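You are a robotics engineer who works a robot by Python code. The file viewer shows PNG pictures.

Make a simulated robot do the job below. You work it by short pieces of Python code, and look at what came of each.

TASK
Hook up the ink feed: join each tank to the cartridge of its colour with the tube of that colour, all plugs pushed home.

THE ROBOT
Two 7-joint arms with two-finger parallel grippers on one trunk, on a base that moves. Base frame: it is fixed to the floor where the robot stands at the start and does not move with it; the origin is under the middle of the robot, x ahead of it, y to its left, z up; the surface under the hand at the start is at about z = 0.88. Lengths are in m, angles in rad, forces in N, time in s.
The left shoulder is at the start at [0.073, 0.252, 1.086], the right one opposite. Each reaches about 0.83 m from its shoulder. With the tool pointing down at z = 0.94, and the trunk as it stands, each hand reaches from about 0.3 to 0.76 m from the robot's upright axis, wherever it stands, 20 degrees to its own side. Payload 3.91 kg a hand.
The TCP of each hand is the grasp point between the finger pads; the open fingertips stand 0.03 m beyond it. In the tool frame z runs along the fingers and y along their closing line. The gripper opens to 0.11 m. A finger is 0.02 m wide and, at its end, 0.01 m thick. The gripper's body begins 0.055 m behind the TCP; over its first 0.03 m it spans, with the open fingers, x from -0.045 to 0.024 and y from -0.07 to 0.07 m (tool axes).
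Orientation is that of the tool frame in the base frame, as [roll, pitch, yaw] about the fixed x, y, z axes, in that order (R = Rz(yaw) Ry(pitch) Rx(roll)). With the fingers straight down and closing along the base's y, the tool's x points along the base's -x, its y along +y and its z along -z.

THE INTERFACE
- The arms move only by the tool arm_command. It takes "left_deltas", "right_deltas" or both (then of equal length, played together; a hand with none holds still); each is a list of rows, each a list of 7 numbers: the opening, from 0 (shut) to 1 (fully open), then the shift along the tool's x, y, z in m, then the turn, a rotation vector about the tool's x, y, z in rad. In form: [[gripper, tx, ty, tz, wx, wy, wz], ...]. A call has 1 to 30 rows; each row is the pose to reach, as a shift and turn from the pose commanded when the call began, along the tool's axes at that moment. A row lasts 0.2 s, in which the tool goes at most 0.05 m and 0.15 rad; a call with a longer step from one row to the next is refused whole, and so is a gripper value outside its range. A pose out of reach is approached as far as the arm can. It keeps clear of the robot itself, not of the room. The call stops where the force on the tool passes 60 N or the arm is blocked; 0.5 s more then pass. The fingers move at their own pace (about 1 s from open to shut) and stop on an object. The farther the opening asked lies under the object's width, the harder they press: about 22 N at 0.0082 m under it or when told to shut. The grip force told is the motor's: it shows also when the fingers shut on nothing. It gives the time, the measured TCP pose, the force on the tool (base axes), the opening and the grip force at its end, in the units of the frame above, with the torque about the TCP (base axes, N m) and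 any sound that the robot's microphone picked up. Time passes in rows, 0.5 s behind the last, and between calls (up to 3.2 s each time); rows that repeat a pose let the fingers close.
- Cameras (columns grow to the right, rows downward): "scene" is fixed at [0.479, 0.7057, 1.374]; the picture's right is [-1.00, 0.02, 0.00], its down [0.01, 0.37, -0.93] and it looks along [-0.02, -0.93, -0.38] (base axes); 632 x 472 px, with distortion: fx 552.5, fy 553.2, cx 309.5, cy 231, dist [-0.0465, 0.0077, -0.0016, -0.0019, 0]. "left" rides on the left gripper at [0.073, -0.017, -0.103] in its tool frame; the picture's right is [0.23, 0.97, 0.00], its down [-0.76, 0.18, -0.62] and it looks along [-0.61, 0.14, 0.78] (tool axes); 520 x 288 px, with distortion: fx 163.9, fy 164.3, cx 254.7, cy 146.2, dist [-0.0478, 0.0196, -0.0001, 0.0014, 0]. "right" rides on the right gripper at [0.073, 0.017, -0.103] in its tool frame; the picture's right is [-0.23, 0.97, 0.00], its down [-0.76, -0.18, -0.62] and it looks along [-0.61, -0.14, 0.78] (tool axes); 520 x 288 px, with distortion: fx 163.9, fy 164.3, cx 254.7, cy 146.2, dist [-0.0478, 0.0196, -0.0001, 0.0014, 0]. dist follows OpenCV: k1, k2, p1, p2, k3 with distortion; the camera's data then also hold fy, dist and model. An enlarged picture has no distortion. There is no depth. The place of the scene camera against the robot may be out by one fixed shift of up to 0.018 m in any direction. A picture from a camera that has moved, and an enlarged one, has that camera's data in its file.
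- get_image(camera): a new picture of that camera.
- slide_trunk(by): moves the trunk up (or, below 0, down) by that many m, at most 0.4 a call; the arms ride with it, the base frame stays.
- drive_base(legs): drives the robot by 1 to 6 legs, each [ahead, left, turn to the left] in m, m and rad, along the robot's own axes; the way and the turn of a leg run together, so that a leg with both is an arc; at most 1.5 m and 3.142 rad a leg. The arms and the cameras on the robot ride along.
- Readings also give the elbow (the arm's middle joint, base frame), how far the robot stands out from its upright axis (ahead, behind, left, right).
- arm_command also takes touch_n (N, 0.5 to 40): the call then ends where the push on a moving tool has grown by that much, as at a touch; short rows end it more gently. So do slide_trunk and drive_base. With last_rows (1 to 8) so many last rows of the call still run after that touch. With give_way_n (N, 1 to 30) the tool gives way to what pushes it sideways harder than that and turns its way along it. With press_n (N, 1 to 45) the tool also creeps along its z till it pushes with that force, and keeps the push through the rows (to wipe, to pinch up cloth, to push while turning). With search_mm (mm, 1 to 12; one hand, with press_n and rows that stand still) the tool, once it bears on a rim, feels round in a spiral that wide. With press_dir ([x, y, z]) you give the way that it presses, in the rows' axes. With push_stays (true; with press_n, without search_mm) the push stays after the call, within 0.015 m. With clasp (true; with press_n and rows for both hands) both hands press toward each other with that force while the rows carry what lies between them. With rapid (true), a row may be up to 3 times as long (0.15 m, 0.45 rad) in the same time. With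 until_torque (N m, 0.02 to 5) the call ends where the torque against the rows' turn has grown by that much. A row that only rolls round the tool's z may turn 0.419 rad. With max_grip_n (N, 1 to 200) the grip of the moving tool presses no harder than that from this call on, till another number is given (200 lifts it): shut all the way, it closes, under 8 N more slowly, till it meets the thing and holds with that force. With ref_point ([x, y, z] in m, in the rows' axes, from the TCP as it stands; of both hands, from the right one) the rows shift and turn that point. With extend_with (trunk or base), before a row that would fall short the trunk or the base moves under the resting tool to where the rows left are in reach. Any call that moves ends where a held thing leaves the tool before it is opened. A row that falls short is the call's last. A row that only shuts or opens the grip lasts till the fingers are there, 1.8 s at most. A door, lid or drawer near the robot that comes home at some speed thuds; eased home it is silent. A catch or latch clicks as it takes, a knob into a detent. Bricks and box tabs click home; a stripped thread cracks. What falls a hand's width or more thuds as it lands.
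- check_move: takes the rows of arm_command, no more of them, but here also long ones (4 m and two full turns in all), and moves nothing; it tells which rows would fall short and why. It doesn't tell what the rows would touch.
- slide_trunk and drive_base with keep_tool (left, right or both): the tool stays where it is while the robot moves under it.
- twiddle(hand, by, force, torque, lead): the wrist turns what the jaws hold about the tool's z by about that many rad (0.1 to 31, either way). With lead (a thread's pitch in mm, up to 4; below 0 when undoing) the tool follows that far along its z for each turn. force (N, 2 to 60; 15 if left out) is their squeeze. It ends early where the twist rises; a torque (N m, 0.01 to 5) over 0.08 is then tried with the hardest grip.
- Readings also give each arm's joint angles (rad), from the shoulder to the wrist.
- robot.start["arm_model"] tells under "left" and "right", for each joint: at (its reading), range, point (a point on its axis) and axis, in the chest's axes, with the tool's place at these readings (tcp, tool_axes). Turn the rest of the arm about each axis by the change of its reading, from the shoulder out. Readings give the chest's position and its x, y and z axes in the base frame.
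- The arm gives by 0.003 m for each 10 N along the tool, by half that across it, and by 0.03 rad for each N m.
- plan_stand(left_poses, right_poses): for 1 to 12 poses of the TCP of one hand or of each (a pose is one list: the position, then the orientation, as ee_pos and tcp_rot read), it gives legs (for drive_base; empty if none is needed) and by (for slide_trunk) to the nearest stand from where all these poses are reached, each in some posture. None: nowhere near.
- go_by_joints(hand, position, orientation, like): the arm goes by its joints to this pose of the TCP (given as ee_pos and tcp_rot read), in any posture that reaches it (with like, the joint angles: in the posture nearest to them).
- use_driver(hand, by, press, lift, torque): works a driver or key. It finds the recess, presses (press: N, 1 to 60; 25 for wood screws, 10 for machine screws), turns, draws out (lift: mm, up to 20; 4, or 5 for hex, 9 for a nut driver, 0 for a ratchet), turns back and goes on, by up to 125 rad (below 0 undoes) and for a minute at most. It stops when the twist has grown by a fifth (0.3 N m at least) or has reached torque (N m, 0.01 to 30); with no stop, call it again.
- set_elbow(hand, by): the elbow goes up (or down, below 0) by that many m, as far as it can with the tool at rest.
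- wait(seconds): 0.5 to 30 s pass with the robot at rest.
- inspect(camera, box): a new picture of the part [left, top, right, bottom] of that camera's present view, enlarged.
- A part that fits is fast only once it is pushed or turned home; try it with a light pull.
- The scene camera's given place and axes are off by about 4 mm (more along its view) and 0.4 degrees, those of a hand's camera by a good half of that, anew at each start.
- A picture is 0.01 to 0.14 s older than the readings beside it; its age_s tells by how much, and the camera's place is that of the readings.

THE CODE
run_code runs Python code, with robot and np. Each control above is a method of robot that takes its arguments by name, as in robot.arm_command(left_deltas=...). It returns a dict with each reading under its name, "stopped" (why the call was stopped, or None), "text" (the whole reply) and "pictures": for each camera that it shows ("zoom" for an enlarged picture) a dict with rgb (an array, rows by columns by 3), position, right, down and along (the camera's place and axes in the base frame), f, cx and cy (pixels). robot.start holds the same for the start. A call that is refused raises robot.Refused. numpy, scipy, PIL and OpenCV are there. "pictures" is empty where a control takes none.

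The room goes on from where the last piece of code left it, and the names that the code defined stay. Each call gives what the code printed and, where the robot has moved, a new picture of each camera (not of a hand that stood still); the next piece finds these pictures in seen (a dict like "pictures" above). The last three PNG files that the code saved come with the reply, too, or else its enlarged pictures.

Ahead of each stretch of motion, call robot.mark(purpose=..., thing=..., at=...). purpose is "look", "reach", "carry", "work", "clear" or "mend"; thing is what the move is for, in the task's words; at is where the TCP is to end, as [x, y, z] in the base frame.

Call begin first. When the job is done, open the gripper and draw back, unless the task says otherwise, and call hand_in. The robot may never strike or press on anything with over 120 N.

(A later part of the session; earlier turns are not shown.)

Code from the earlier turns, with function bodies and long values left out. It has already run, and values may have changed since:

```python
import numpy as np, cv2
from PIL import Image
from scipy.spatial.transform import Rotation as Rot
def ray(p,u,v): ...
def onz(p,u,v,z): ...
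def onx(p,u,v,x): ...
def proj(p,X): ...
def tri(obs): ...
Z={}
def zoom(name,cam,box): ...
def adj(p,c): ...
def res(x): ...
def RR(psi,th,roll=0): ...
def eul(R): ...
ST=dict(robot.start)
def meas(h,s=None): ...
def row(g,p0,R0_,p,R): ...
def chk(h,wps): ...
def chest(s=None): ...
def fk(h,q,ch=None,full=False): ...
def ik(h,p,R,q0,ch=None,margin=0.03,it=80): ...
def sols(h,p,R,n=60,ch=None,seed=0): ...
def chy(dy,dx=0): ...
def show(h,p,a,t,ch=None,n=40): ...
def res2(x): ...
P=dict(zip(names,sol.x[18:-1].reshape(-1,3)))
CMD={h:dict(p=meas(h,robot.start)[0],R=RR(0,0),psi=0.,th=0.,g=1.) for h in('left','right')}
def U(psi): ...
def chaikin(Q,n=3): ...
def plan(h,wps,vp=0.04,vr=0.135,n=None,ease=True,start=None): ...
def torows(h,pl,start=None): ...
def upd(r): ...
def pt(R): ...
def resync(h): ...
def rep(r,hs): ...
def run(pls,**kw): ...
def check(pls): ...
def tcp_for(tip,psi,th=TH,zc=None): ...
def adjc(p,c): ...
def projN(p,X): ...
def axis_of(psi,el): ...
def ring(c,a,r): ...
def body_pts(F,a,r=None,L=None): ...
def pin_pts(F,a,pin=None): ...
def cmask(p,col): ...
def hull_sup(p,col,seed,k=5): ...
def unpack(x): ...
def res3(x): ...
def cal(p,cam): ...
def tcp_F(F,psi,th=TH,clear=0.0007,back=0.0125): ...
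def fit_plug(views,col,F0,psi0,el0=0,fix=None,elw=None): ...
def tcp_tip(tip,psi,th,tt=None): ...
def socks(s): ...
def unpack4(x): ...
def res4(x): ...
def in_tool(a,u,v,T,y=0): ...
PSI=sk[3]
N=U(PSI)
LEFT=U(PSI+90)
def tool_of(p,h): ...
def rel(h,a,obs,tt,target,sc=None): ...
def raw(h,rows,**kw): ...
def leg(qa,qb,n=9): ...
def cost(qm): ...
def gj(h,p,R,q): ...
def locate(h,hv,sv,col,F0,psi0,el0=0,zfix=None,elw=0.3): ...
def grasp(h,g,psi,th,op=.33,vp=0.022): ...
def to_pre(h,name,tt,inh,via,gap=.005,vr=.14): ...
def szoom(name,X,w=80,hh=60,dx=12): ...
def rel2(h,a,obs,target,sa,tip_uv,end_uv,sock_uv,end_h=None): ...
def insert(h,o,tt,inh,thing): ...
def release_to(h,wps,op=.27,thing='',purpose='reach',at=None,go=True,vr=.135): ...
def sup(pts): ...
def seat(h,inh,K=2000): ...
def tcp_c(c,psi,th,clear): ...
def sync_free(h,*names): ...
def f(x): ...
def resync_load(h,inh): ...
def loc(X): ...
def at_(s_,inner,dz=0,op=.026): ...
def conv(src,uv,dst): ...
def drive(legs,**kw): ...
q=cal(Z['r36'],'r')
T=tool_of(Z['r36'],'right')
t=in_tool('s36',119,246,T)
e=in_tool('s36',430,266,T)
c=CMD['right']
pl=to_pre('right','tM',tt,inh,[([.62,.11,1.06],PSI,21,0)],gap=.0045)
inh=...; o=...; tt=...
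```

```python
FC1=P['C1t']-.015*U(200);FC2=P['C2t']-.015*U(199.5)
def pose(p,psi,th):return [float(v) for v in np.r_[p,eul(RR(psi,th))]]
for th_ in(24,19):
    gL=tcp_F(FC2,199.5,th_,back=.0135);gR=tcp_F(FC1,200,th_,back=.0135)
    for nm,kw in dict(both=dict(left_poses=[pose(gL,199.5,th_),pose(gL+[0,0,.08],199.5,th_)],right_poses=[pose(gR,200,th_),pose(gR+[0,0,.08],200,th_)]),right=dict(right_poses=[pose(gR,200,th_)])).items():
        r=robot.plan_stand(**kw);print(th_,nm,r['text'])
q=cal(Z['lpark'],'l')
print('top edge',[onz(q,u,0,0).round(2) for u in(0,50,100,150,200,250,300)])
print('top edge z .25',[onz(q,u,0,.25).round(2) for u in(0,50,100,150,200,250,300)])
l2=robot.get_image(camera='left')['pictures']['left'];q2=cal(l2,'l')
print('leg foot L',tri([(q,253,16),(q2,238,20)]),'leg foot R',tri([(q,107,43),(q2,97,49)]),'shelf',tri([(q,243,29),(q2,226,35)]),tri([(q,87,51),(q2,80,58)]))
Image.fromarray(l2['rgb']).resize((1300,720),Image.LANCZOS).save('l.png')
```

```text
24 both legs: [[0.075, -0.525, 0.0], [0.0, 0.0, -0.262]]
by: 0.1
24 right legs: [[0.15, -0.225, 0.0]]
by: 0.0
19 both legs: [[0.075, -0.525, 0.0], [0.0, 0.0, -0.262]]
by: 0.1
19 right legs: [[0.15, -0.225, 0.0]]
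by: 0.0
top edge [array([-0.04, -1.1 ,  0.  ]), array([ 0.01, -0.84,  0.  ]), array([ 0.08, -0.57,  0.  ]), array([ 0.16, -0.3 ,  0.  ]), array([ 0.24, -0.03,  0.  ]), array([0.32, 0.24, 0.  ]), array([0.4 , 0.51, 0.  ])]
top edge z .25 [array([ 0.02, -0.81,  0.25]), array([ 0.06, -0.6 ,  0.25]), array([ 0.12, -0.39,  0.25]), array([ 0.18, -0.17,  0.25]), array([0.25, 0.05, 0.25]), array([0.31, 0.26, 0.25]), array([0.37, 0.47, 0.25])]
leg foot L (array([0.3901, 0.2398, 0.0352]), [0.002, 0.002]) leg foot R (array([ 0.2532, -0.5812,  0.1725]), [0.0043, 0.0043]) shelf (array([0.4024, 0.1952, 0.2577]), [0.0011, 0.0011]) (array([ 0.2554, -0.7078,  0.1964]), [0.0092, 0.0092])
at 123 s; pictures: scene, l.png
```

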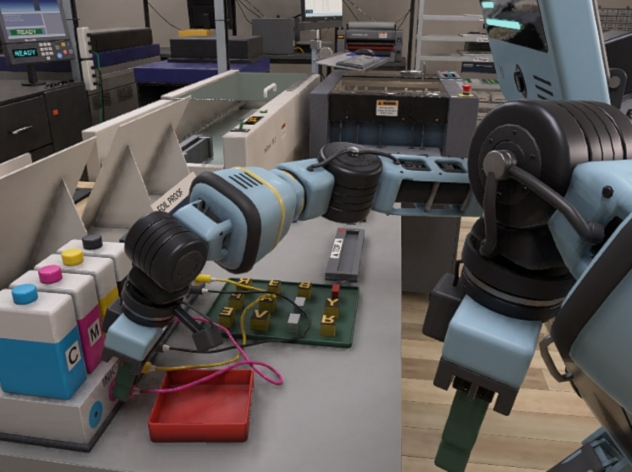

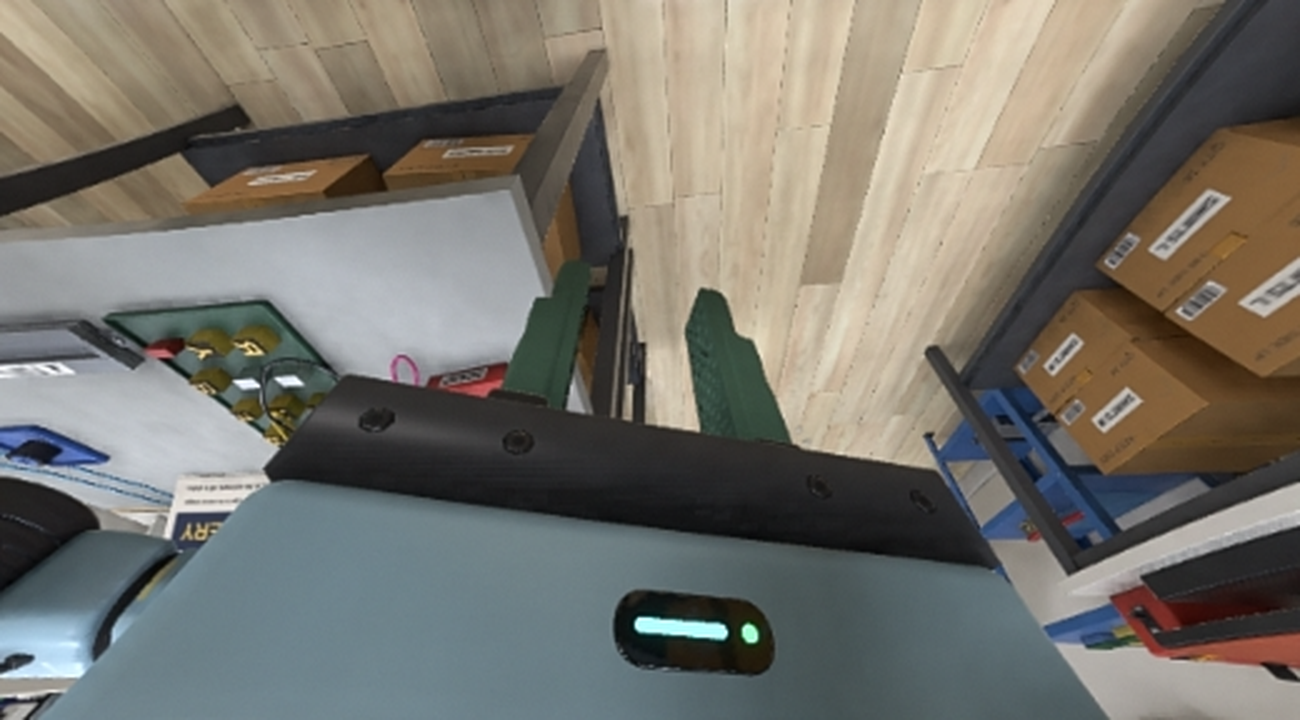

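```python
c0,cR0=chest(robot.start);c0=c0-[0,-.0004,0]
def chb(x,y,hd):
    Rz=Rot.from_euler('z',hd,degrees=True).as_matrix();return (np.array([x,y,0])+Rz@c0,Rz@cR0)
E0=np.array([.179,-.7585,0])
def stand(d,s,hd):
    p=E0-d*N+s*LEFT;return p[0],p[1],hd
qL0=[2.1,-.1,-1.6,.9,1.9,-1.8,-1.9];qR0=[2.2,.2,-1.8,.9,2.1,-1.8,-2.5]
for thL,thR in((19,16),):
  gL=tcp_F(FC2,199.5,thL,back=.0145);gR=tcp_F(FC1,200,thR,back=.0145)
  for d in(.31,.28,.25):
    for hd in(-10,-20,0):
        out=[]
        for s_ in(0,.05,.1,.15,.2,.25,.3):
            ch=chb(*stand(d,s_,hd))
            qa,ea=ik('left',gL,RR(199.5,thL),qL0,ch);qb,eb=ik('right',gR,RR(200,thR),qR0,ch)
            out.append('%.2f:%s/%s'%(s_,('%.2f'%qa[3] if ea<1e-3 else '-%d'%(ea*1e3)),('%.2f'%qb[3] if eb<1e-3 else '-%d'%(eb*1e3))))
        print(d,hd,' '.join(out))
print((E0-np.array([0,0,0]))@N,(E0-np.array([0,.09,0]))@N)
```

```text
0.31 -10 0.00:0.95/-85 0.05:0.86/-55 0.10:0.71/-18 0.15:0.40/-13 0.20:-25/-23 0.25:-69/-38 0.30:-117/-57
0.31 -20 0.00:1.27/-100 0.05:1.20/-128 0.10:1.11/-116 0.15:0.98/-92 0.20:0.78/-64 0.25:0.39/-90 0.30:-30/-100
0.31 0 0.00:0.27/-7 0.05:-15/0.63 0.10:-36/0.86 0.15:-76/1.01 0.20:-123/1.11 0.25:-171/1.17 0.30:-150/-1
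0.28 -10 0.00:1.17/-26 0.05:1.09/-5 0.10:0.98/0.67 0.15:0.81/0.86 0.20:0.52/0.99 0.25:-16/1.07 0.30:-97/-5
0.28 -20 0.00:1.43/-92 0.05:1.38/-54 0.10:1.29/-36 0.15:1.18/-36 0.20:1.02/-45 0.25:0.79/-54 0.30:0.24/-68
0.28 0 0.00:0.80/0.66 0.05:0.68/0.92 0.10:0.43/1.09 0.15:-15/1.21 0.20:-48/1.29 0.25:-75/1.35 0.30:-125/1.38
0.25 -10 0.00:1.35/-4 0.05:1.28/0.73 0.10:1.18/0.95 0.15:1.05/1.09 0.20:0.85/1.19 0.25:0.52/1.26 0.30:-33/1.30
0.25 -20 0.00:1.58/-77 0.05:1.53/-36 0.10:1.45/-6 0.15:1.34/0.68 0.20:1.20/0.84 0.25:1.01/-3 0.30:0.73/-36
0.25 0 0.00:1.05/0.92 0.05:0.97/1.12 0.10:0.83/1.27 0.15:0.60/1.38 0.20:-30/1.46 0.25:-76/1.51 0.30:-117/1.54
0.3084068128776804 0.3240864189537793
at 123 s; pictures: none, as the robot has not moved
```

```python
resync_load('right',inh)
tr=np.array([.40,-.20,1.09])
r=release_to('right',[([.57,.06,1.10],25,20,.28),(tr,115,16,.3)],op=.25,thing='magenta tube, second plug',purpose='clear',vr=.14)
szoom('s39',P['tM']);zoom('s39b','scene',[130,260,370,445])
print(ST['stands out'])
```

```text
20 every row is in reach
t 128.9 stopped None
  right [ 0.4002 -0.1973  1.092 ] [115.04  16.21] cmd [ 0.4  -0.2   1.09] F [0.2, 0.4, 0.5] w 0.0321 0.0 q [2.398, 1.122, -1.302, 1.962, 2.168, -1.85, -0.988]
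   ["right joints allow a turn about the tool's z of: [4.014, -2.094]"]
[0.477, 0.307, 0.623, 0.612]
at 129 s; pictures: scene, right, 232_zoom.png, 233_zoom.png
```

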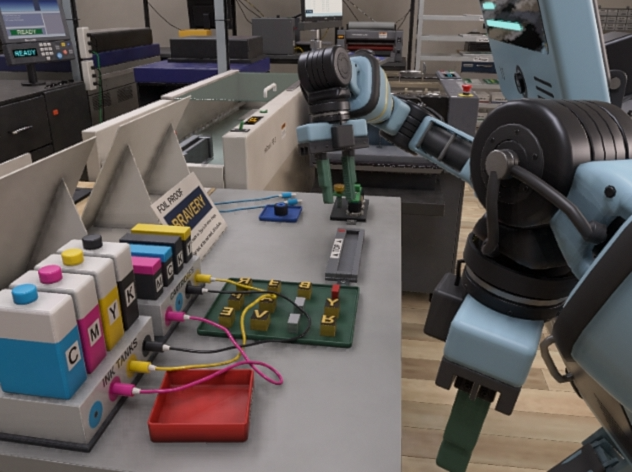

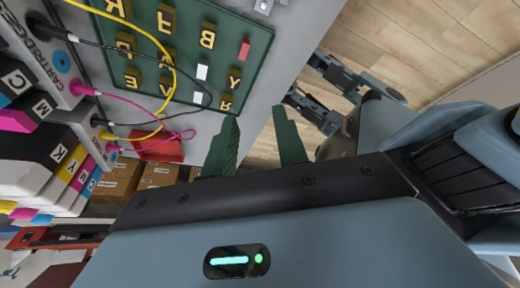

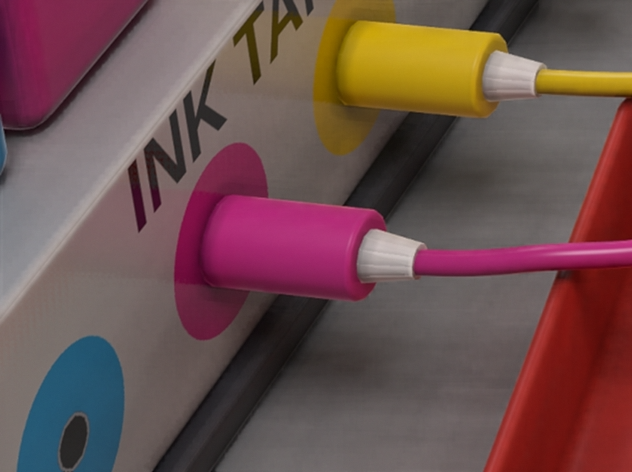

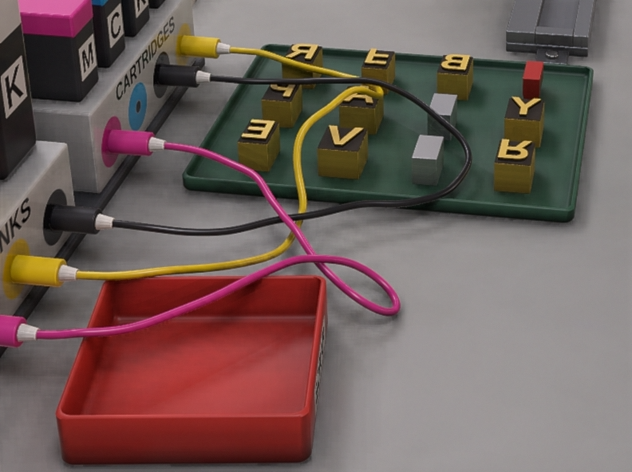

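```python
zoom('r40','right',[265,25,425,145]);zoom('s40','scene',[170,90,480,320])
q=cal(Z['r40'],'r');s=cal(Z['s40'],'s')
print(q['position'])
```

```text
[ 0.428  -0.2949  1.1699]
at 129 s; pictures: 235_zoom.png, 236_zoom.png
```

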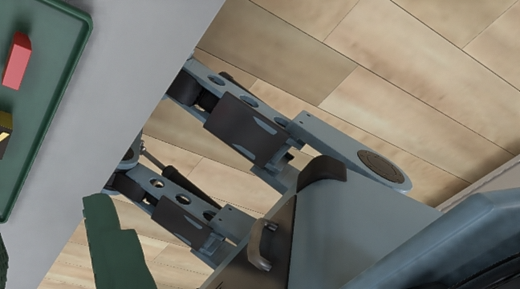

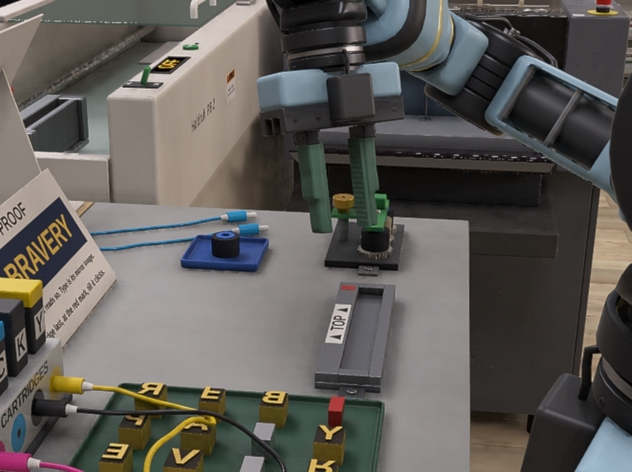

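```python
print([ (lambda o_,d:(o_+d*(y_-o_[1])/d[1]).round(3))(*ray(q,*uv)) for uv,y_ in(((175,80),-.02),((118,178),.2),((380,165),-.08))])
gR=tcp_F(FC1,200,16,back=.0145)
robot.mark(purpose='reach',thing='cyan tube, far plug',at=[float(v) for v in gR])
r=drive([[-.083,-.775,0]])
for h in('left','right'):resync(h)
print(ST['chest position'],ST['stands out'])
```

```text
[array([ 0.079, -0.02 ,  0.474]), array([0.103, 0.2  , 0.475]), array([-0.115, -0.08 ,  0.756])]
base [-0.0935 -0.6754 -0.02  ]
t 135.8 stopped None
  left [ 0.2636 -0.3836  1.1022] [-30.86   7.85] cmd [ 0.2683 -0.383   1.1   ] F [0.1, 0.1, -0.8] w 0.0386 0.2 q [2.707, 1.227, -1.461, 2.246, 2.091, -1.831, 0.6]
  right [ 0.3026 -0.9697  1.0906] [113.9   16.16] cmd [ 0.2989 -0.9742  1.09  ] F [-0.8, 0.3, -0.1] w 0.0321 0.1 q [2.396, 1.124, -1.302, 1.963, 2.168, -1.85, -0.984]
[-0.0363, -0.676, 1.0918] [0.477, 0.307, 0.623, 0.613]
at 136 s; pictures: scene, right, left
```

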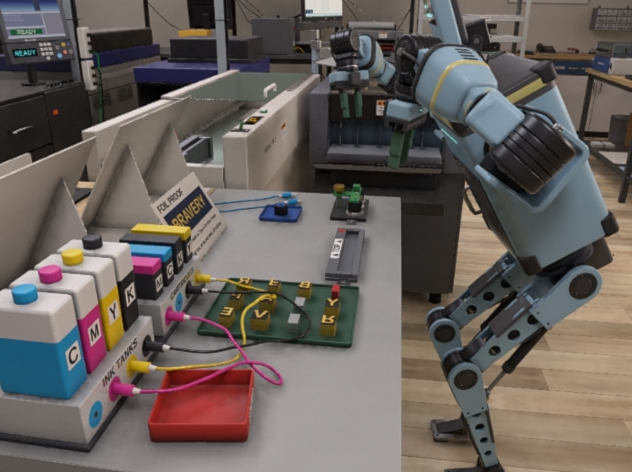

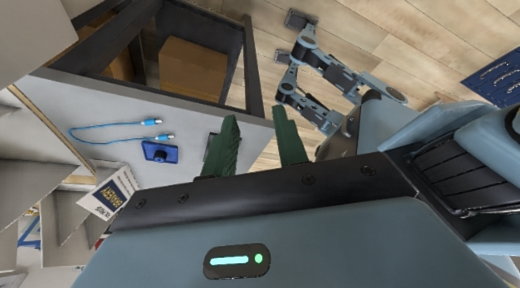

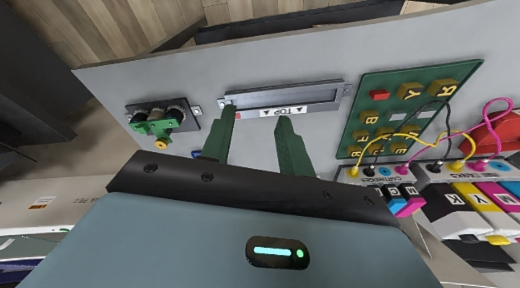

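```python
zoom('r41','right',[125,108,195,150]);zoom('s41','scene',[255,180,315,225]);zoom('l41','left',[0,170,140,270])
for h,g_,ps,th_,q_ in(('left',tcp_F(FC2,199.5,19,back=.0145),199.5,19,qL0),('right',gR,200,16,qR0)):
    for dz in(0,.05,.12):print(h,dz,[v.round(2) for v in ik(h,g_+[0,0,dz],RR(ps,th_),q_)])
print(ST['chest axes'])
```

```text
left 0 [array([ 2.13, -0.03, -1.56,  0.76,  1.88, -1.72, -1.97]), np.float64(0.0)]
left 0.05 [array([ 2.2 , -0.04, -1.53,  0.72,  1.91, -1.8 , -1.96]), np.float64(0.0)]
left 0.12 [array([ 2.32, -0.11, -1.49,  0.58,  1.94, -1.92, -2.  ]), np.float64(0.0)]
right 0 [array([ 2.23,  0.01, -1.82,  0.78,  1.94, -1.74, -2.76]), np.float64(0.0)]
right 0.05 [array([ 2.31,  0.  , -1.8 ,  0.75,  1.97, -1.82, -2.78]), np.float64(0.0)]
right 0.12 [array([ 2.4 , -0.05, -1.77,  0.61,  1.99, -1.95, -2.84]), np.float64(0.0)]
[[0.8569, -0.0165, -0.5152], [0.0195, 0.9998, 0.0005], [0.5151, -0.0105, 0.8571]]
at 136 s; pictures: 239_zoom.png, 240_zoom.png, 241_zoom.png
```

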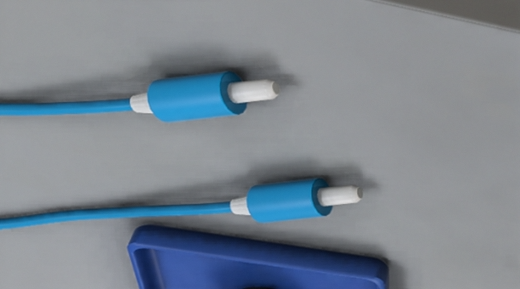

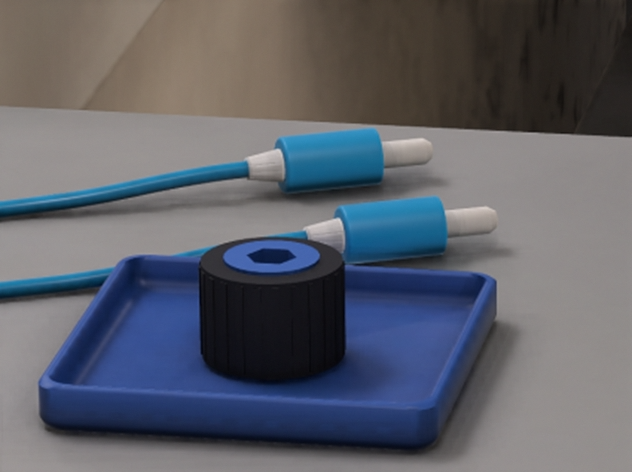

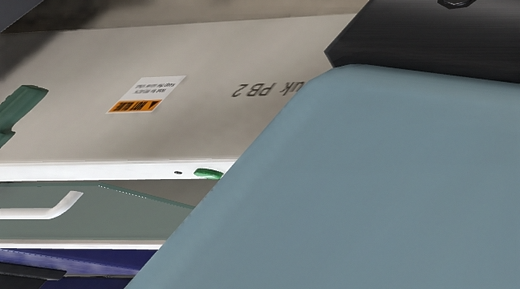

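```python
q=cal(Z['r41'],'r');s=cal(Z['s41'],'s')
for n,a_,b_ in(('C1t',(277,89),(432,150)),('C1r',(131,103),(247,168)),('C2t',(361,194),(497,218)),('C2r',(231,207),(305,238)),('tray far-back',(140,228),(128,257)),('tray far-front',(385,264),(493,276))):
    X,e=tri([(q,*a_),(s,*b_)]);print(n,X,e,P.get(n))
print('label on white machine',tri([(cal(Z['l41'],'l'),147,94),(cal(Z['s40'],'s'),231,86)]))
for h in('left','right'):
    c=CMD[h];c['R']=meas(h)[1]
gL=tcp_F(FC2,199.5,19,back=.0145)
plR=plan('right',[([.44,-.83,1.04],175,16,.33),(gR+[0,0,.05],200,16,.33)],vr=.135)
n=len(plR);wait_L=np.array([.40,-.44,1.07])
plL=plan('left',[(wait_L,-105,16,.33)],n=n);print(n);check({'right':plR,'left':plL})
```

```text
C1t [ 0.4724 -0.7584  0.8861] [0.0004, 0.0004] [ 0.4725 -0.7605  0.8849]
C1r [ 0.5212 -0.7454  0.8861] [0.001, 0.001] [ 0.5199 -0.7432  0.8864]
C2t [ 0.4559 -0.7027  0.8863] [0.0003, 0.0003] [ 0.456  -0.7045  0.8853]
C2r [ 0.505  -0.6892  0.8863] [0.0009, 0.0009] [ 0.5035 -0.6877  0.8869]
tray far-back [ 0.546  -0.6705  0.8866] [0.002, 0.002] None
tray far-front [ 0.4563 -0.6562  0.8869] [0.0009, 0.0009] None
label on white machine (array([ 0.5191, -1.4166,  0.9257]), [0.0022, 0.0022])
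13
every row is in reach
at 136 s; pictures: scene
```

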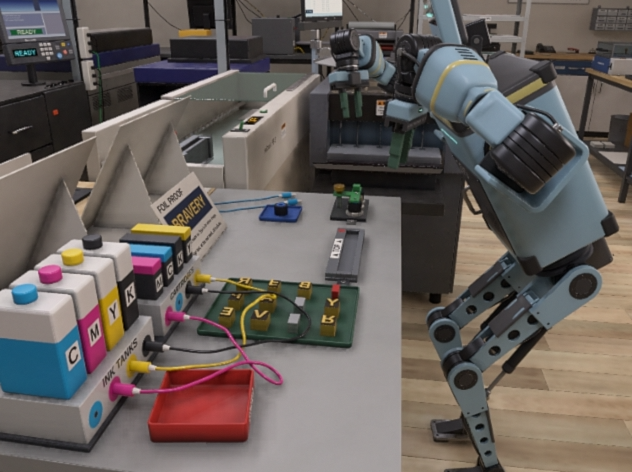

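```python
FC1=np.array([.4868,-.7545,.887]);FC2=np.array([.4704,-.6987,.887])
gR=tcp_F(FC1,197,16,back=.0145)
plR=plan('right',[([.44,-.83,1.04],175,16,.33),(gR+[0,0,.05],197,16,.33)],vr=.135)
plL=plan('left',[(wait_L,-105,16,.33)],n=len(plR))
robot.mark(purpose='reach',thing='cyan tube, both plugs',at=[float(v) for v in gR])
r=run({'right':plR,'left':plL})
zoom('r42','right',[195,45,335,125]);zoom('s42','scene',[255,180,315,225])
```

```text
t 138.9 stopped None
  right [ 0.5063 -0.7477  0.962 ] [-163.02   16.27] cmd [ 0.5087 -0.7478  0.9628] F [0.0, 0.4, 0.9] w 0.0354 0.1 q [2.243, 0.023, -1.637, 0.763, 1.826, -1.881, -2.697]
  left [ 0.3988 -0.4397  1.0713] [-104.97   16.21] cmd [ 0.4  -0.44  1.07] F [0.0, -0.3, -0.7] w 0.0365 0.1 q [2.37, 0.916, -1.407, 1.737, 2.03, -1.73, -0.881]
   ["left joints allow a turn about the tool's z of: [2.094, -4.014]", "right joints allow a turn about the tool's z of: [5.934, -0.175]"]
at 139 s; pictures: scene, right, left, 245_zoom.png, 246_zoom.png
```

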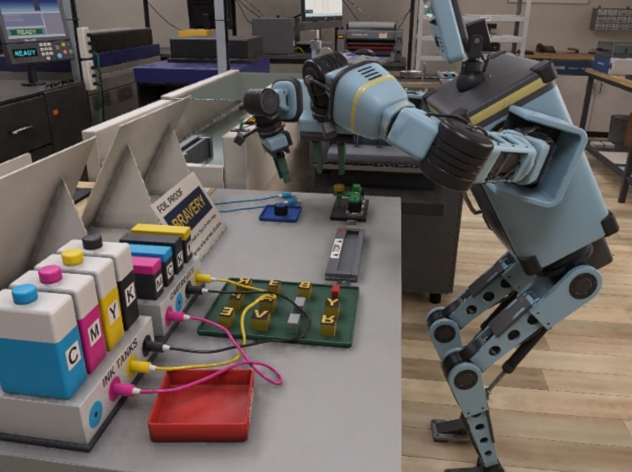

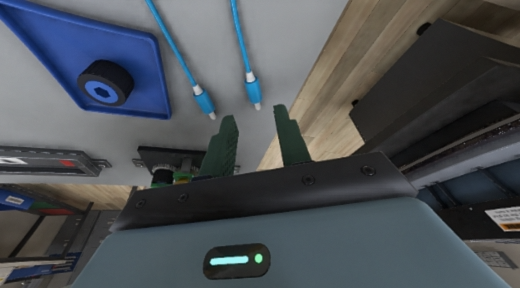

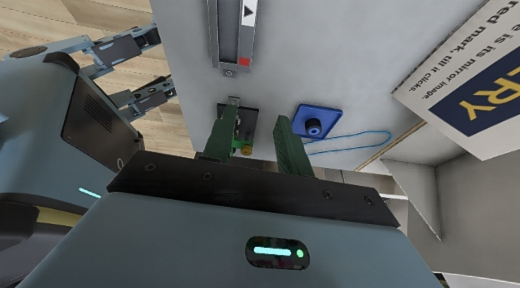

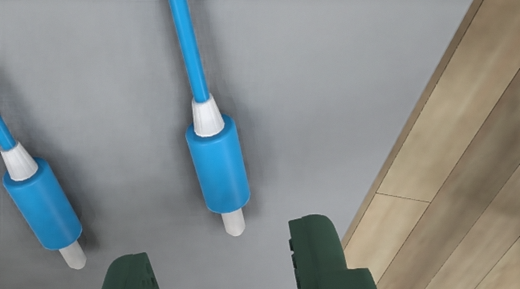

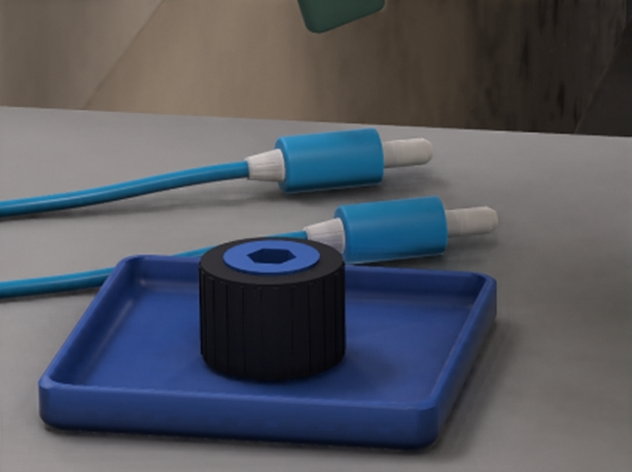

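```python
hv=sup([(185,135),(189,126),(222,115),(231,118),(236,126),(250,193),(247,203),(236,211),(221,213),(209,208),(186,143)])
sv=sup([(275,147),(279,138),(286,135),(372,128),(380,131),(384,155),(382,176),(377,182),(290,192),(281,188),(276,175)])
x,tp=locate('right',('r42',None,hv),('s42',None,sv),'C',FC1,197,0)
off=(tp-CMD['right']['p'])*[1,1,.5];thR=18.;g=tcp_F(x[:3],x[3],thR,clear=.0005,back=.014)-off;print(g)
pl=plan('right',[(g,x[3],thR,.3)],vp=.016);check({'right':pl})
```

```text
plug [  0.4867  -0.7561   0.8858 197.4852  -0.    ] shift [0.0007 0.0013 0.0005] rms 0.76 true tool - cmd [0.0013 0.0006 0.0007]
[ 0.5077 -0.7497  0.9122]
every row is in reach
at 139 s; pictures: scene
```

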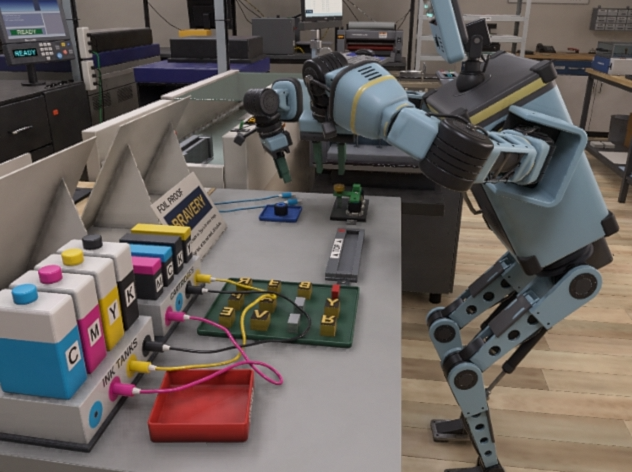

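```python
r=grasp('right',g,x[3],thR,op=.3,vp=.016)
zoom('r43','right',[215,90,305,145]);zoom('s43','scene',[255,180,315,225])
c=CMD['right'];gL=tcp_F(FC2,198,20,back=.014)
away=np.array([.46,-.92,1.02])
plR=plan('right',[(c['p']+[0,-.005,.06],c['psi'],18,0),(away,165,14,0)],n=15)
plL=plan('left',[([.46,-.56,1.04],-140,18,.3),(gL+[0,0,.05],-162,20,.3)],n=15)
check({'right':plR,'left':plL})
print(np.c_[plR[:,:4],plL[:,:4],np.linalg.norm(plR[:,:3]-plL[:,:3],axis=1)].round(3))
```

```text
t 140.7 stopped None
  right [ 0.5072 -0.7504  0.9135] [-162.61   17.88] cmd [ 0.5077 -0.7497  0.9122] F [-0.7, 0.1, 0.1] w 0.0134 21.7 q [2.173, 0.019, -1.688, 0.754, 1.822, -1.824, -2.721]
   ["right joints allow a turn about the tool's z of: [5.934, -0.175]"]
every row is in reach
[[   0.508   -0.75     0.922  197.485    0.405   -0.449    1.068 -107.736
     0.35 ]
 [   0.508   -0.752    0.938  197.45     0.413   -0.465    1.064 -112.295
     0.327]
 [   0.506   -0.757    0.954  196.608    0.42    -0.481    1.06  -116.854
     0.309]
 [   0.504   -0.768    0.966  194.703    0.428   -0.496    1.056 -121.413
     0.296]
 [   0.5     -0.781    0.975  192.153    0.436   -0.513    1.051 -125.972
     0.287]
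 [   0.496   -0.796    0.981  189.355    0.444   -0.53     1.046 -130.531
     0.279]
 [   0.491   -0.811    0.987  186.454    0.451   -0.547    1.04  -135.088
     0.271]
 [   0.487   -0.826    0.992  183.514    0.459   -0.567    1.032 -139.644
     0.263]
 [   0.483   -0.841    0.997  180.548    0.466   -0.587    1.022 -143.89
     0.255]
 [   0.478   -0.856    1.002  177.572    0.472   -0.608    1.011 -147.74
     0.249]
 [   0.474   -0.871    1.006  174.579    0.477   -0.628    1.    -151.257
     0.244]
 [   0.47    -0.886    1.01   171.585    0.482   -0.647    0.989 -154.667
     0.24 ]
 [   0.465   -0.902    1.015  168.592    0.488   -0.667    0.977 -158.
     0.238]
 [   0.462   -0.914    1.018  166.197    0.492   -0.683    0.967 -160.667
     0.238]
 [   0.46    -0.92     1.02   165.       0.494   -0.691    0.963 -162.
     0.238]]
at 141 s; pictures: scene, right, 251_zoom.png, 252_zoom.png
```

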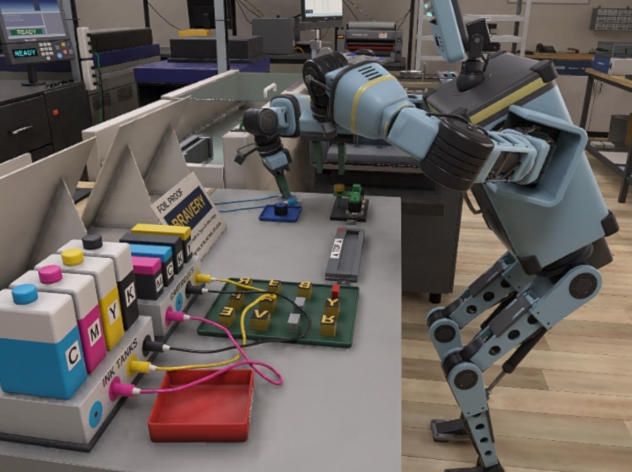

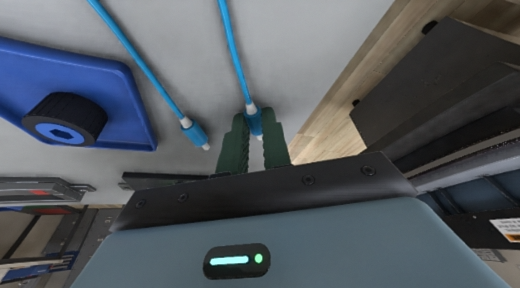

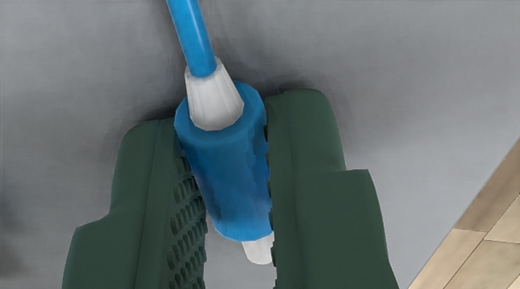

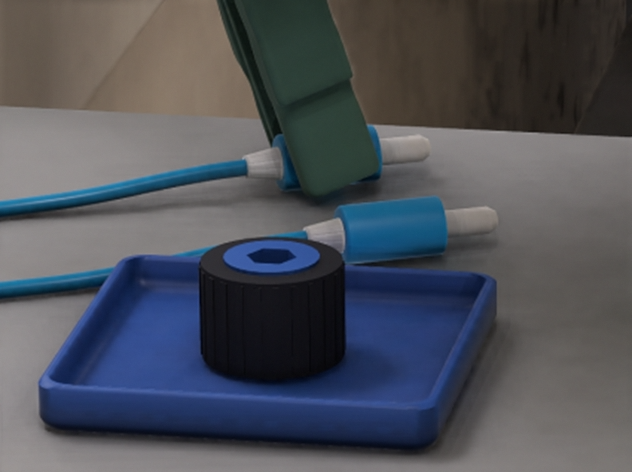

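```python
away=np.array([.47,-.915,1.01])
plR=plan('right',[(c['p']+[0,-.005,.06],c['psi'],18,0),(away,188,16,0)],n=15)
plL=plan('left',[([.46,-.56,1.05],-140,18,.3),(gL+[0,0,.055],-162,20,.3)],n=15)
check({'right':plR,'left':plL})
robot.mark(purpose='reach',thing='cyan tube, near plug',at=[float(v) for v in gL])
r=run({'right':plR,'left':plL})
zoom('l44','left',[190,35,350,125]);zoom('s44','scene',[250,175,320,228])
```

```text
every row is in reach
t 144.2 stopped None
  right [ 0.4694 -0.9155  1.0109] [-171.86   16.16] cmd [ 0.47  -0.915  1.01 ] F [-0.1, -0.9, 0.4] w 0.0134 22.2 q [2.384, 0.531, -1.695, 1.23, 1.939, -1.902, -2.576]
  left [ 0.4906 -0.6899  0.9684] [-161.83   20.28] cmd [ 0.4936 -0.6912  0.9678] F [0.6, 0.0, -0.3] w 0.0333 0.1 q [2.196, -0.052, -1.485, 0.702, 1.887, -1.838, -1.986]
   ["left joints allow a turn about the tool's z of: [1.047, -5.061]", "right joints allow a turn about the tool's z of: [5.76, -0.349]"]
at 144 s; pictures: scene, right, left, 257_zoom.png, 258_zoom.png
```

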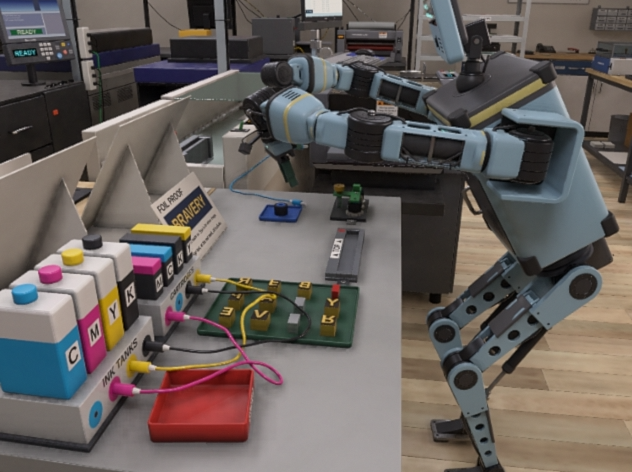

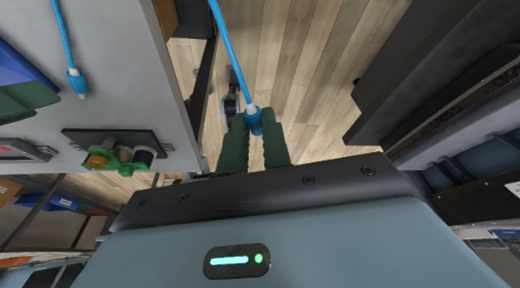

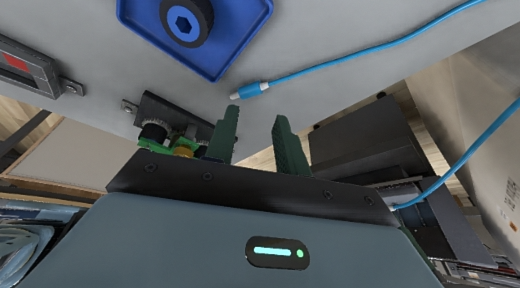

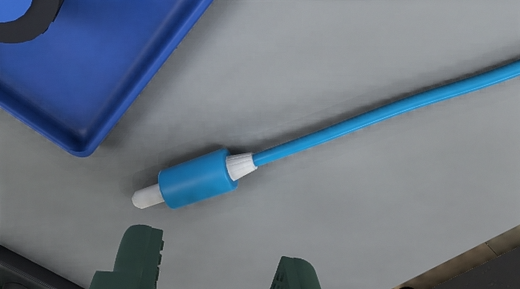

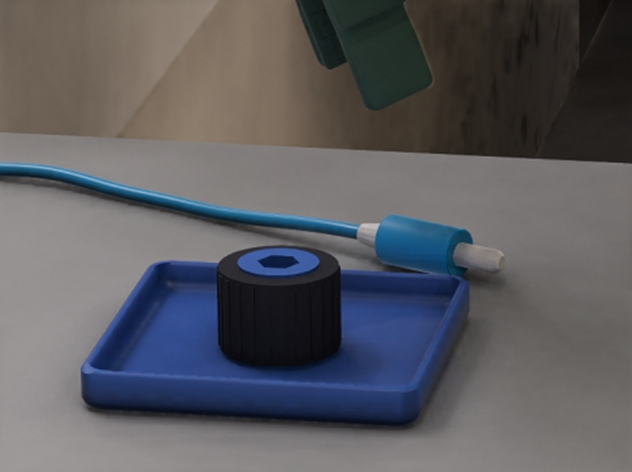

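```python
hv=sup([(158,178),(162,171),(222,149),(230,150),(238,178),(238,187),(231,191),(176,208),(168,207),(160,192)])
sv=sup([(376,243),(379,224),(387,215),(397,214),(465,229),(472,238),(472,258),(462,274),(452,275),(384,263),(377,255)])
x,tp=locate('left',('l44',None,hv),('s44',None,sv),'C',np.array([.46,-.68,.887]),145,0)
q=cal(Z['l44'],'l');s=cal(Z['s44'],'s');T=tool_of(Z['l44'],'left');q['position']=q['position']+tp-T[0]
F=x[:3];fw=U(x[3]);lf=U(x[3]+90)
print('tray corner',tri([(q,84,156),(s,466,279)]),[loc(onz(q,*uv,.888)).round(4) for uv in[(84,157),(100,148),(140,95)]])
for th_ in(20,17):
  for psi_ in(x[3],x[3]+8):
    gL=tcp_F(F,psi_,th_,clear=.0005,back=.014);print(th_,psi_,[v.round(3) for v in ik('left',gL,RR(psi_,th_),ST['left_joint angles'])])
```

```text
plug [  0.4588  -0.6812   0.8865 145.0978   0.    ] shift [ 0.001   0.002  -0.0001] rms 0.64 true tool - cmd [-0.0007  0.002   0.0001]
tray corner (array([ 0.4574, -0.649 ,  0.8894]), [0.0003, 0.0003]) [array([-0.0206, -0.0247,  0.888 ]), array([-0.013 , -0.0257,  0.888 ]), array([ 0.0104, -0.0371,  0.888 ])]
20 145.09778759397403 [array([ 2.143, -0.195, -1.615,  0.625,  1.711, -1.905, -2.898]), np.float64(0.0)]
20 153.09778759397403 [array([ 2.137, -0.178, -1.599,  0.619,  1.734, -1.899, -2.775]), np.float64(0.0)]
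17 145.09778759397403 [array([ 2.146, -0.129, -1.6  ,  0.76 ,  1.707, -1.855, -2.83 ]), np.float64(0.0)]
17 153.09778759397403 [array([ 2.14 , -0.113, -1.587,  0.756,  1.728, -1.848, -2.705]), np.float64(0.0)]
at 144 s; pictures: none, as the robot has not moved
```

```python
off=(tp-CMD['left']['p'])*[1,1,.5];thL=19.;psiL=x[3]-360
gL=tcp_F(F,psiL,thL,clear=.001,back=.014)-off
pl=plan('left',[(gL+[0,0,.035],psiL,thL,.29),(gL,psiL,thL,.29)],vp=.014,vr=.13)
pl=np.vstack([pl,np.r_[gL,psiL,thL,0]]);print(pl.round(3))
txt=robot.check_move(left_deltas=torows('left',pl))['text'];print(txt)
if 'every row' in txt:
    robot.mark(purpose='reach',thing='cyan tube, near plug',at=[float(v) for v in gL])
    r=run({'left':pl})
    zoom('l45','left',[215,90,305,145]);zoom('s45','scene',[250,175,320,228])
```

```text
[[   0.493   -0.692    0.966 -165.973   19.925    0.299]
 [   0.491   -0.692    0.964 -172.595   19.8      0.298]
 [   0.489   -0.693    0.961 -179.216   19.675    0.297]
 [   0.487   -0.694    0.959 -185.838   19.549    0.295]
 [   0.485   -0.694    0.956 -192.46    19.424    0.294]
 [   0.483   -0.695    0.953 -199.081   19.299    0.293]
 [   0.482   -0.696    0.949 -205.703   19.174    0.292]
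 [   0.48    -0.697    0.94  -212.324   19.049    0.29 ]
 [   0.479   -0.697    0.928 -214.883   19.       0.29 ]
 [   0.479   -0.697    0.918 -214.902   19.       0.29 ]
 [   0.479   -0.697    0.913 -214.902   19.       0.29 ]
 [   0.479   -0.697    0.913 -214.902   19.       0.   ]]
every row is in reach
t 147.5 stopped None
  left [ 0.4779 -0.6974  0.913 ] [145.13  18.96] cmd [ 0.4791 -0.6969  0.9131] F [-0.5, 0.4, 0.9] w 0.0134 22.1 q [2.149, -0.176, -1.609, 0.67, 1.716, -1.89, -2.869]
   ["left joints allow a turn about the tool's z of: [0.0, -5.934]"]
at 148 s; pictures: scene, left, 262_zoom.png, 263_zoom.png
```

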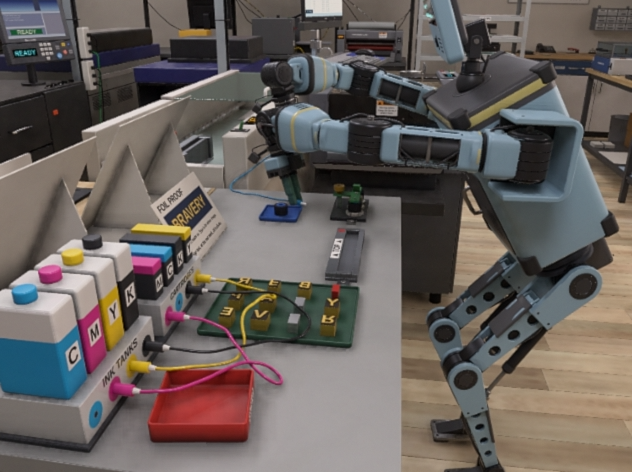

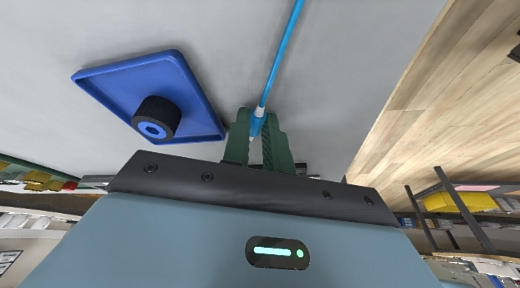

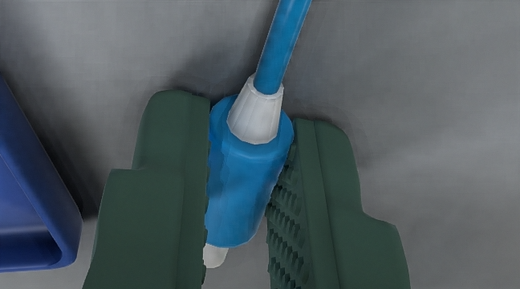

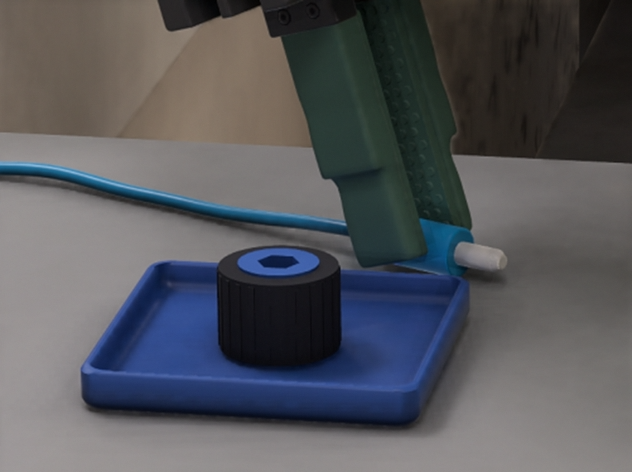

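```python
from scipy.interpolate import PchipInterpolator as PC
n=30;t=np.arange(1,n+1)
w=np.ones(n);w[:3]=[.1,.4,.8];w[-2:]=[.75,.35];k=np.cumsum(w)/w.sum()
cl,cr=CMD['left'],CMD['right']
pL=PC([0,4,9,16,23,30],[cl['p'],[.477,-.69,1.02],[.45,-.655,1.12],[.41,-.61,1.18],[.39,-.57,1.19],[.39,-.535,1.19]])(t)
pR=PC([0,4,9,16,23,30],[cr['p'],[.465,-.905,1.05],[.44,-.86,1.125],[.41,-.785,1.18],[.39,-.775,1.19],[.39,-.795,1.19]])(t)
plL=np.c_[pL,cl['psi']+k*(-10-cl['psi']),np.interp(t,[0,8,30],[19,15,17]),np.zeros(n)]
plR=np.c_[pR,cr['psi']+k*(-10-cr['psi']),np.interp(t,[0,8,30],[16,14,16]),np.zeros(n)]
print(np.abs(np.diff(plL[:,3])).max(),np.linalg.norm(pL-pR,axis=1).round(2));check({'right':plR,'left':plL})
```

```text
7.478182934526529 [0.23 0.22 0.22 0.22 0.22 0.21 0.21 0.21 0.21 0.2  0.19 0.19 0.18 0.18
 0.17 0.18 0.18 0.18 0.19 0.19 0.2  0.2  0.21 0.21 0.22 0.22 0.23 0.24
 0.25 0.26]
every row is in reach
at 148 s; pictures: scene
```

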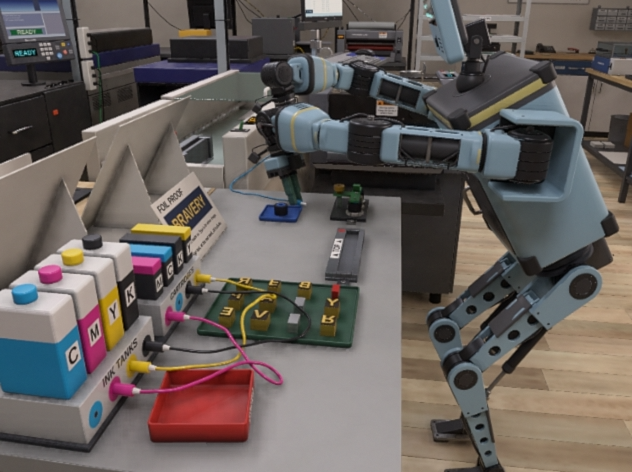

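```python
robot.mark(purpose='carry',thing='cyan tube, both plugs to the racks',at=[float(v) for v in plR[-1][:3]])
r=run({'right':plR,'left':plL})
zoom('s46','scene',[250,60,450,210])
```

```text
t 153.9 stopped None
  right [ 0.3891 -0.7942  1.1901] [-9.85 15.7 ] cmd [ 0.39  -0.795  1.19 ] F [0.1, 0.1, -0.1] w 0.0134 21.6 q [2.808, 0.461, -1.588, 1.618, 1.946, -1.756, 1.33]
  left [ 0.3896 -0.5343  1.1898] [-9.91 17.19] cmd [ 0.39  -0.535  1.19 ] F [1.3, -0.2, 0.1] w 0.0135 21.9 q [2.765, 0.613, -1.515, 1.716, 1.923, -1.737, 1.005]
   ["left joints allow a turn about the tool's z of: [4.014, -1.92]", "right joints allow a turn about the tool's z of: [1.745, -4.363]"]
at 154 s; pictures: scene, right, left, 268_zoom.png
```

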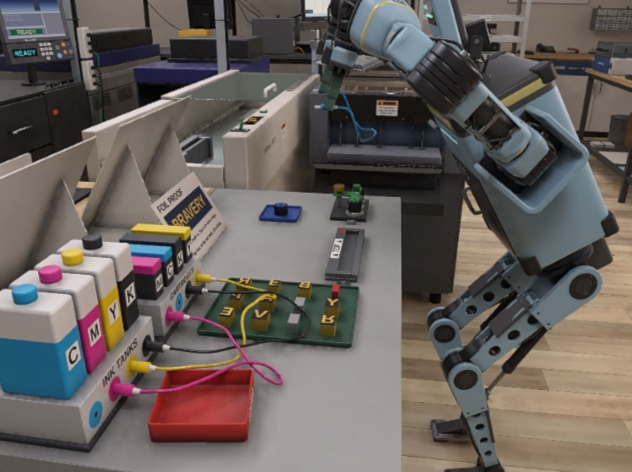

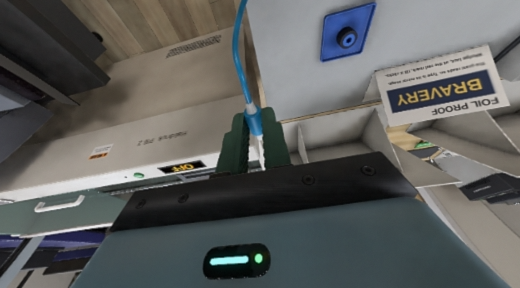

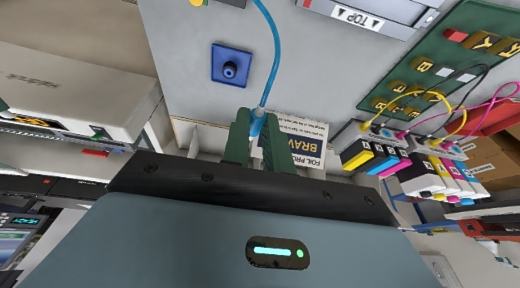

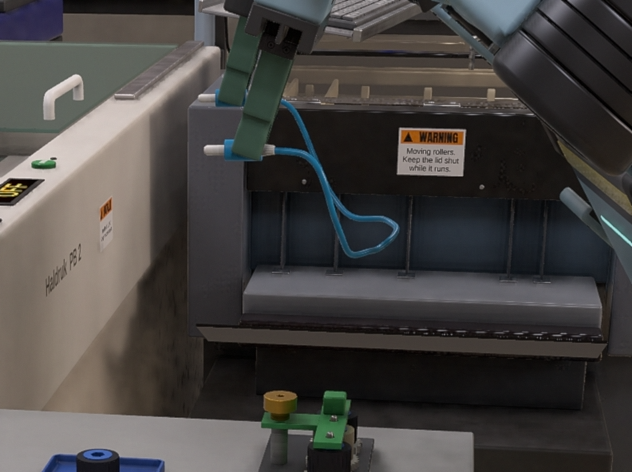

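```python
r=drive([[.09,.672,0]])
zoom('l47','left',[200,60,400,171]);zoom('r47','right',[160,60,360,171])
for h in('left','right'):
    T=tool_of(Z[h[0]+'47'],h);print(h,T[0],meas(h)[0],CMD[h]['p'])
szoom('s47l',meas('left')[0]+meas('left')[1]@[0,0,.03],dx=0);szoom('s47r',meas('right')[0]+meas('right')[1]@[0,0,.03],dx=0)
```

```text
base [ 0.0153  0.0032 -0.034 ]
t 161.2 stopped None
  left [0.5002 0.139  1.189 ] [-10.94  17.13] cmd [0.5007 0.1366 1.19  ] F [0.1, -0.3, -0.1] w 0.0134 21.8 q [2.765, 0.613, -1.515, 1.716, 1.925, -1.737, 1.002]
  right [ 0.4963 -0.1213  1.1901] [-10.99  15.76] cmd [ 0.4971 -0.1234  1.19  ] F [-0.7, 0.2, 0.1] w 0.0134 22.5 q [2.808, 0.459, -1.588, 1.618, 1.944, -1.758, 1.337]
left [0.4996 0.1387 1.1913] [0.5002 0.139  1.189 ] [0.5007 0.1366 1.19  ]
right [ 0.4973 -0.1204  1.1908] [ 0.4963 -0.1213  1.1901] [ 0.4971 -0.1234  1.19  ]
at 161 s; pictures: scene, right, left, 272_zoom.png, 273_zoom.png, 274_zoom.png
```

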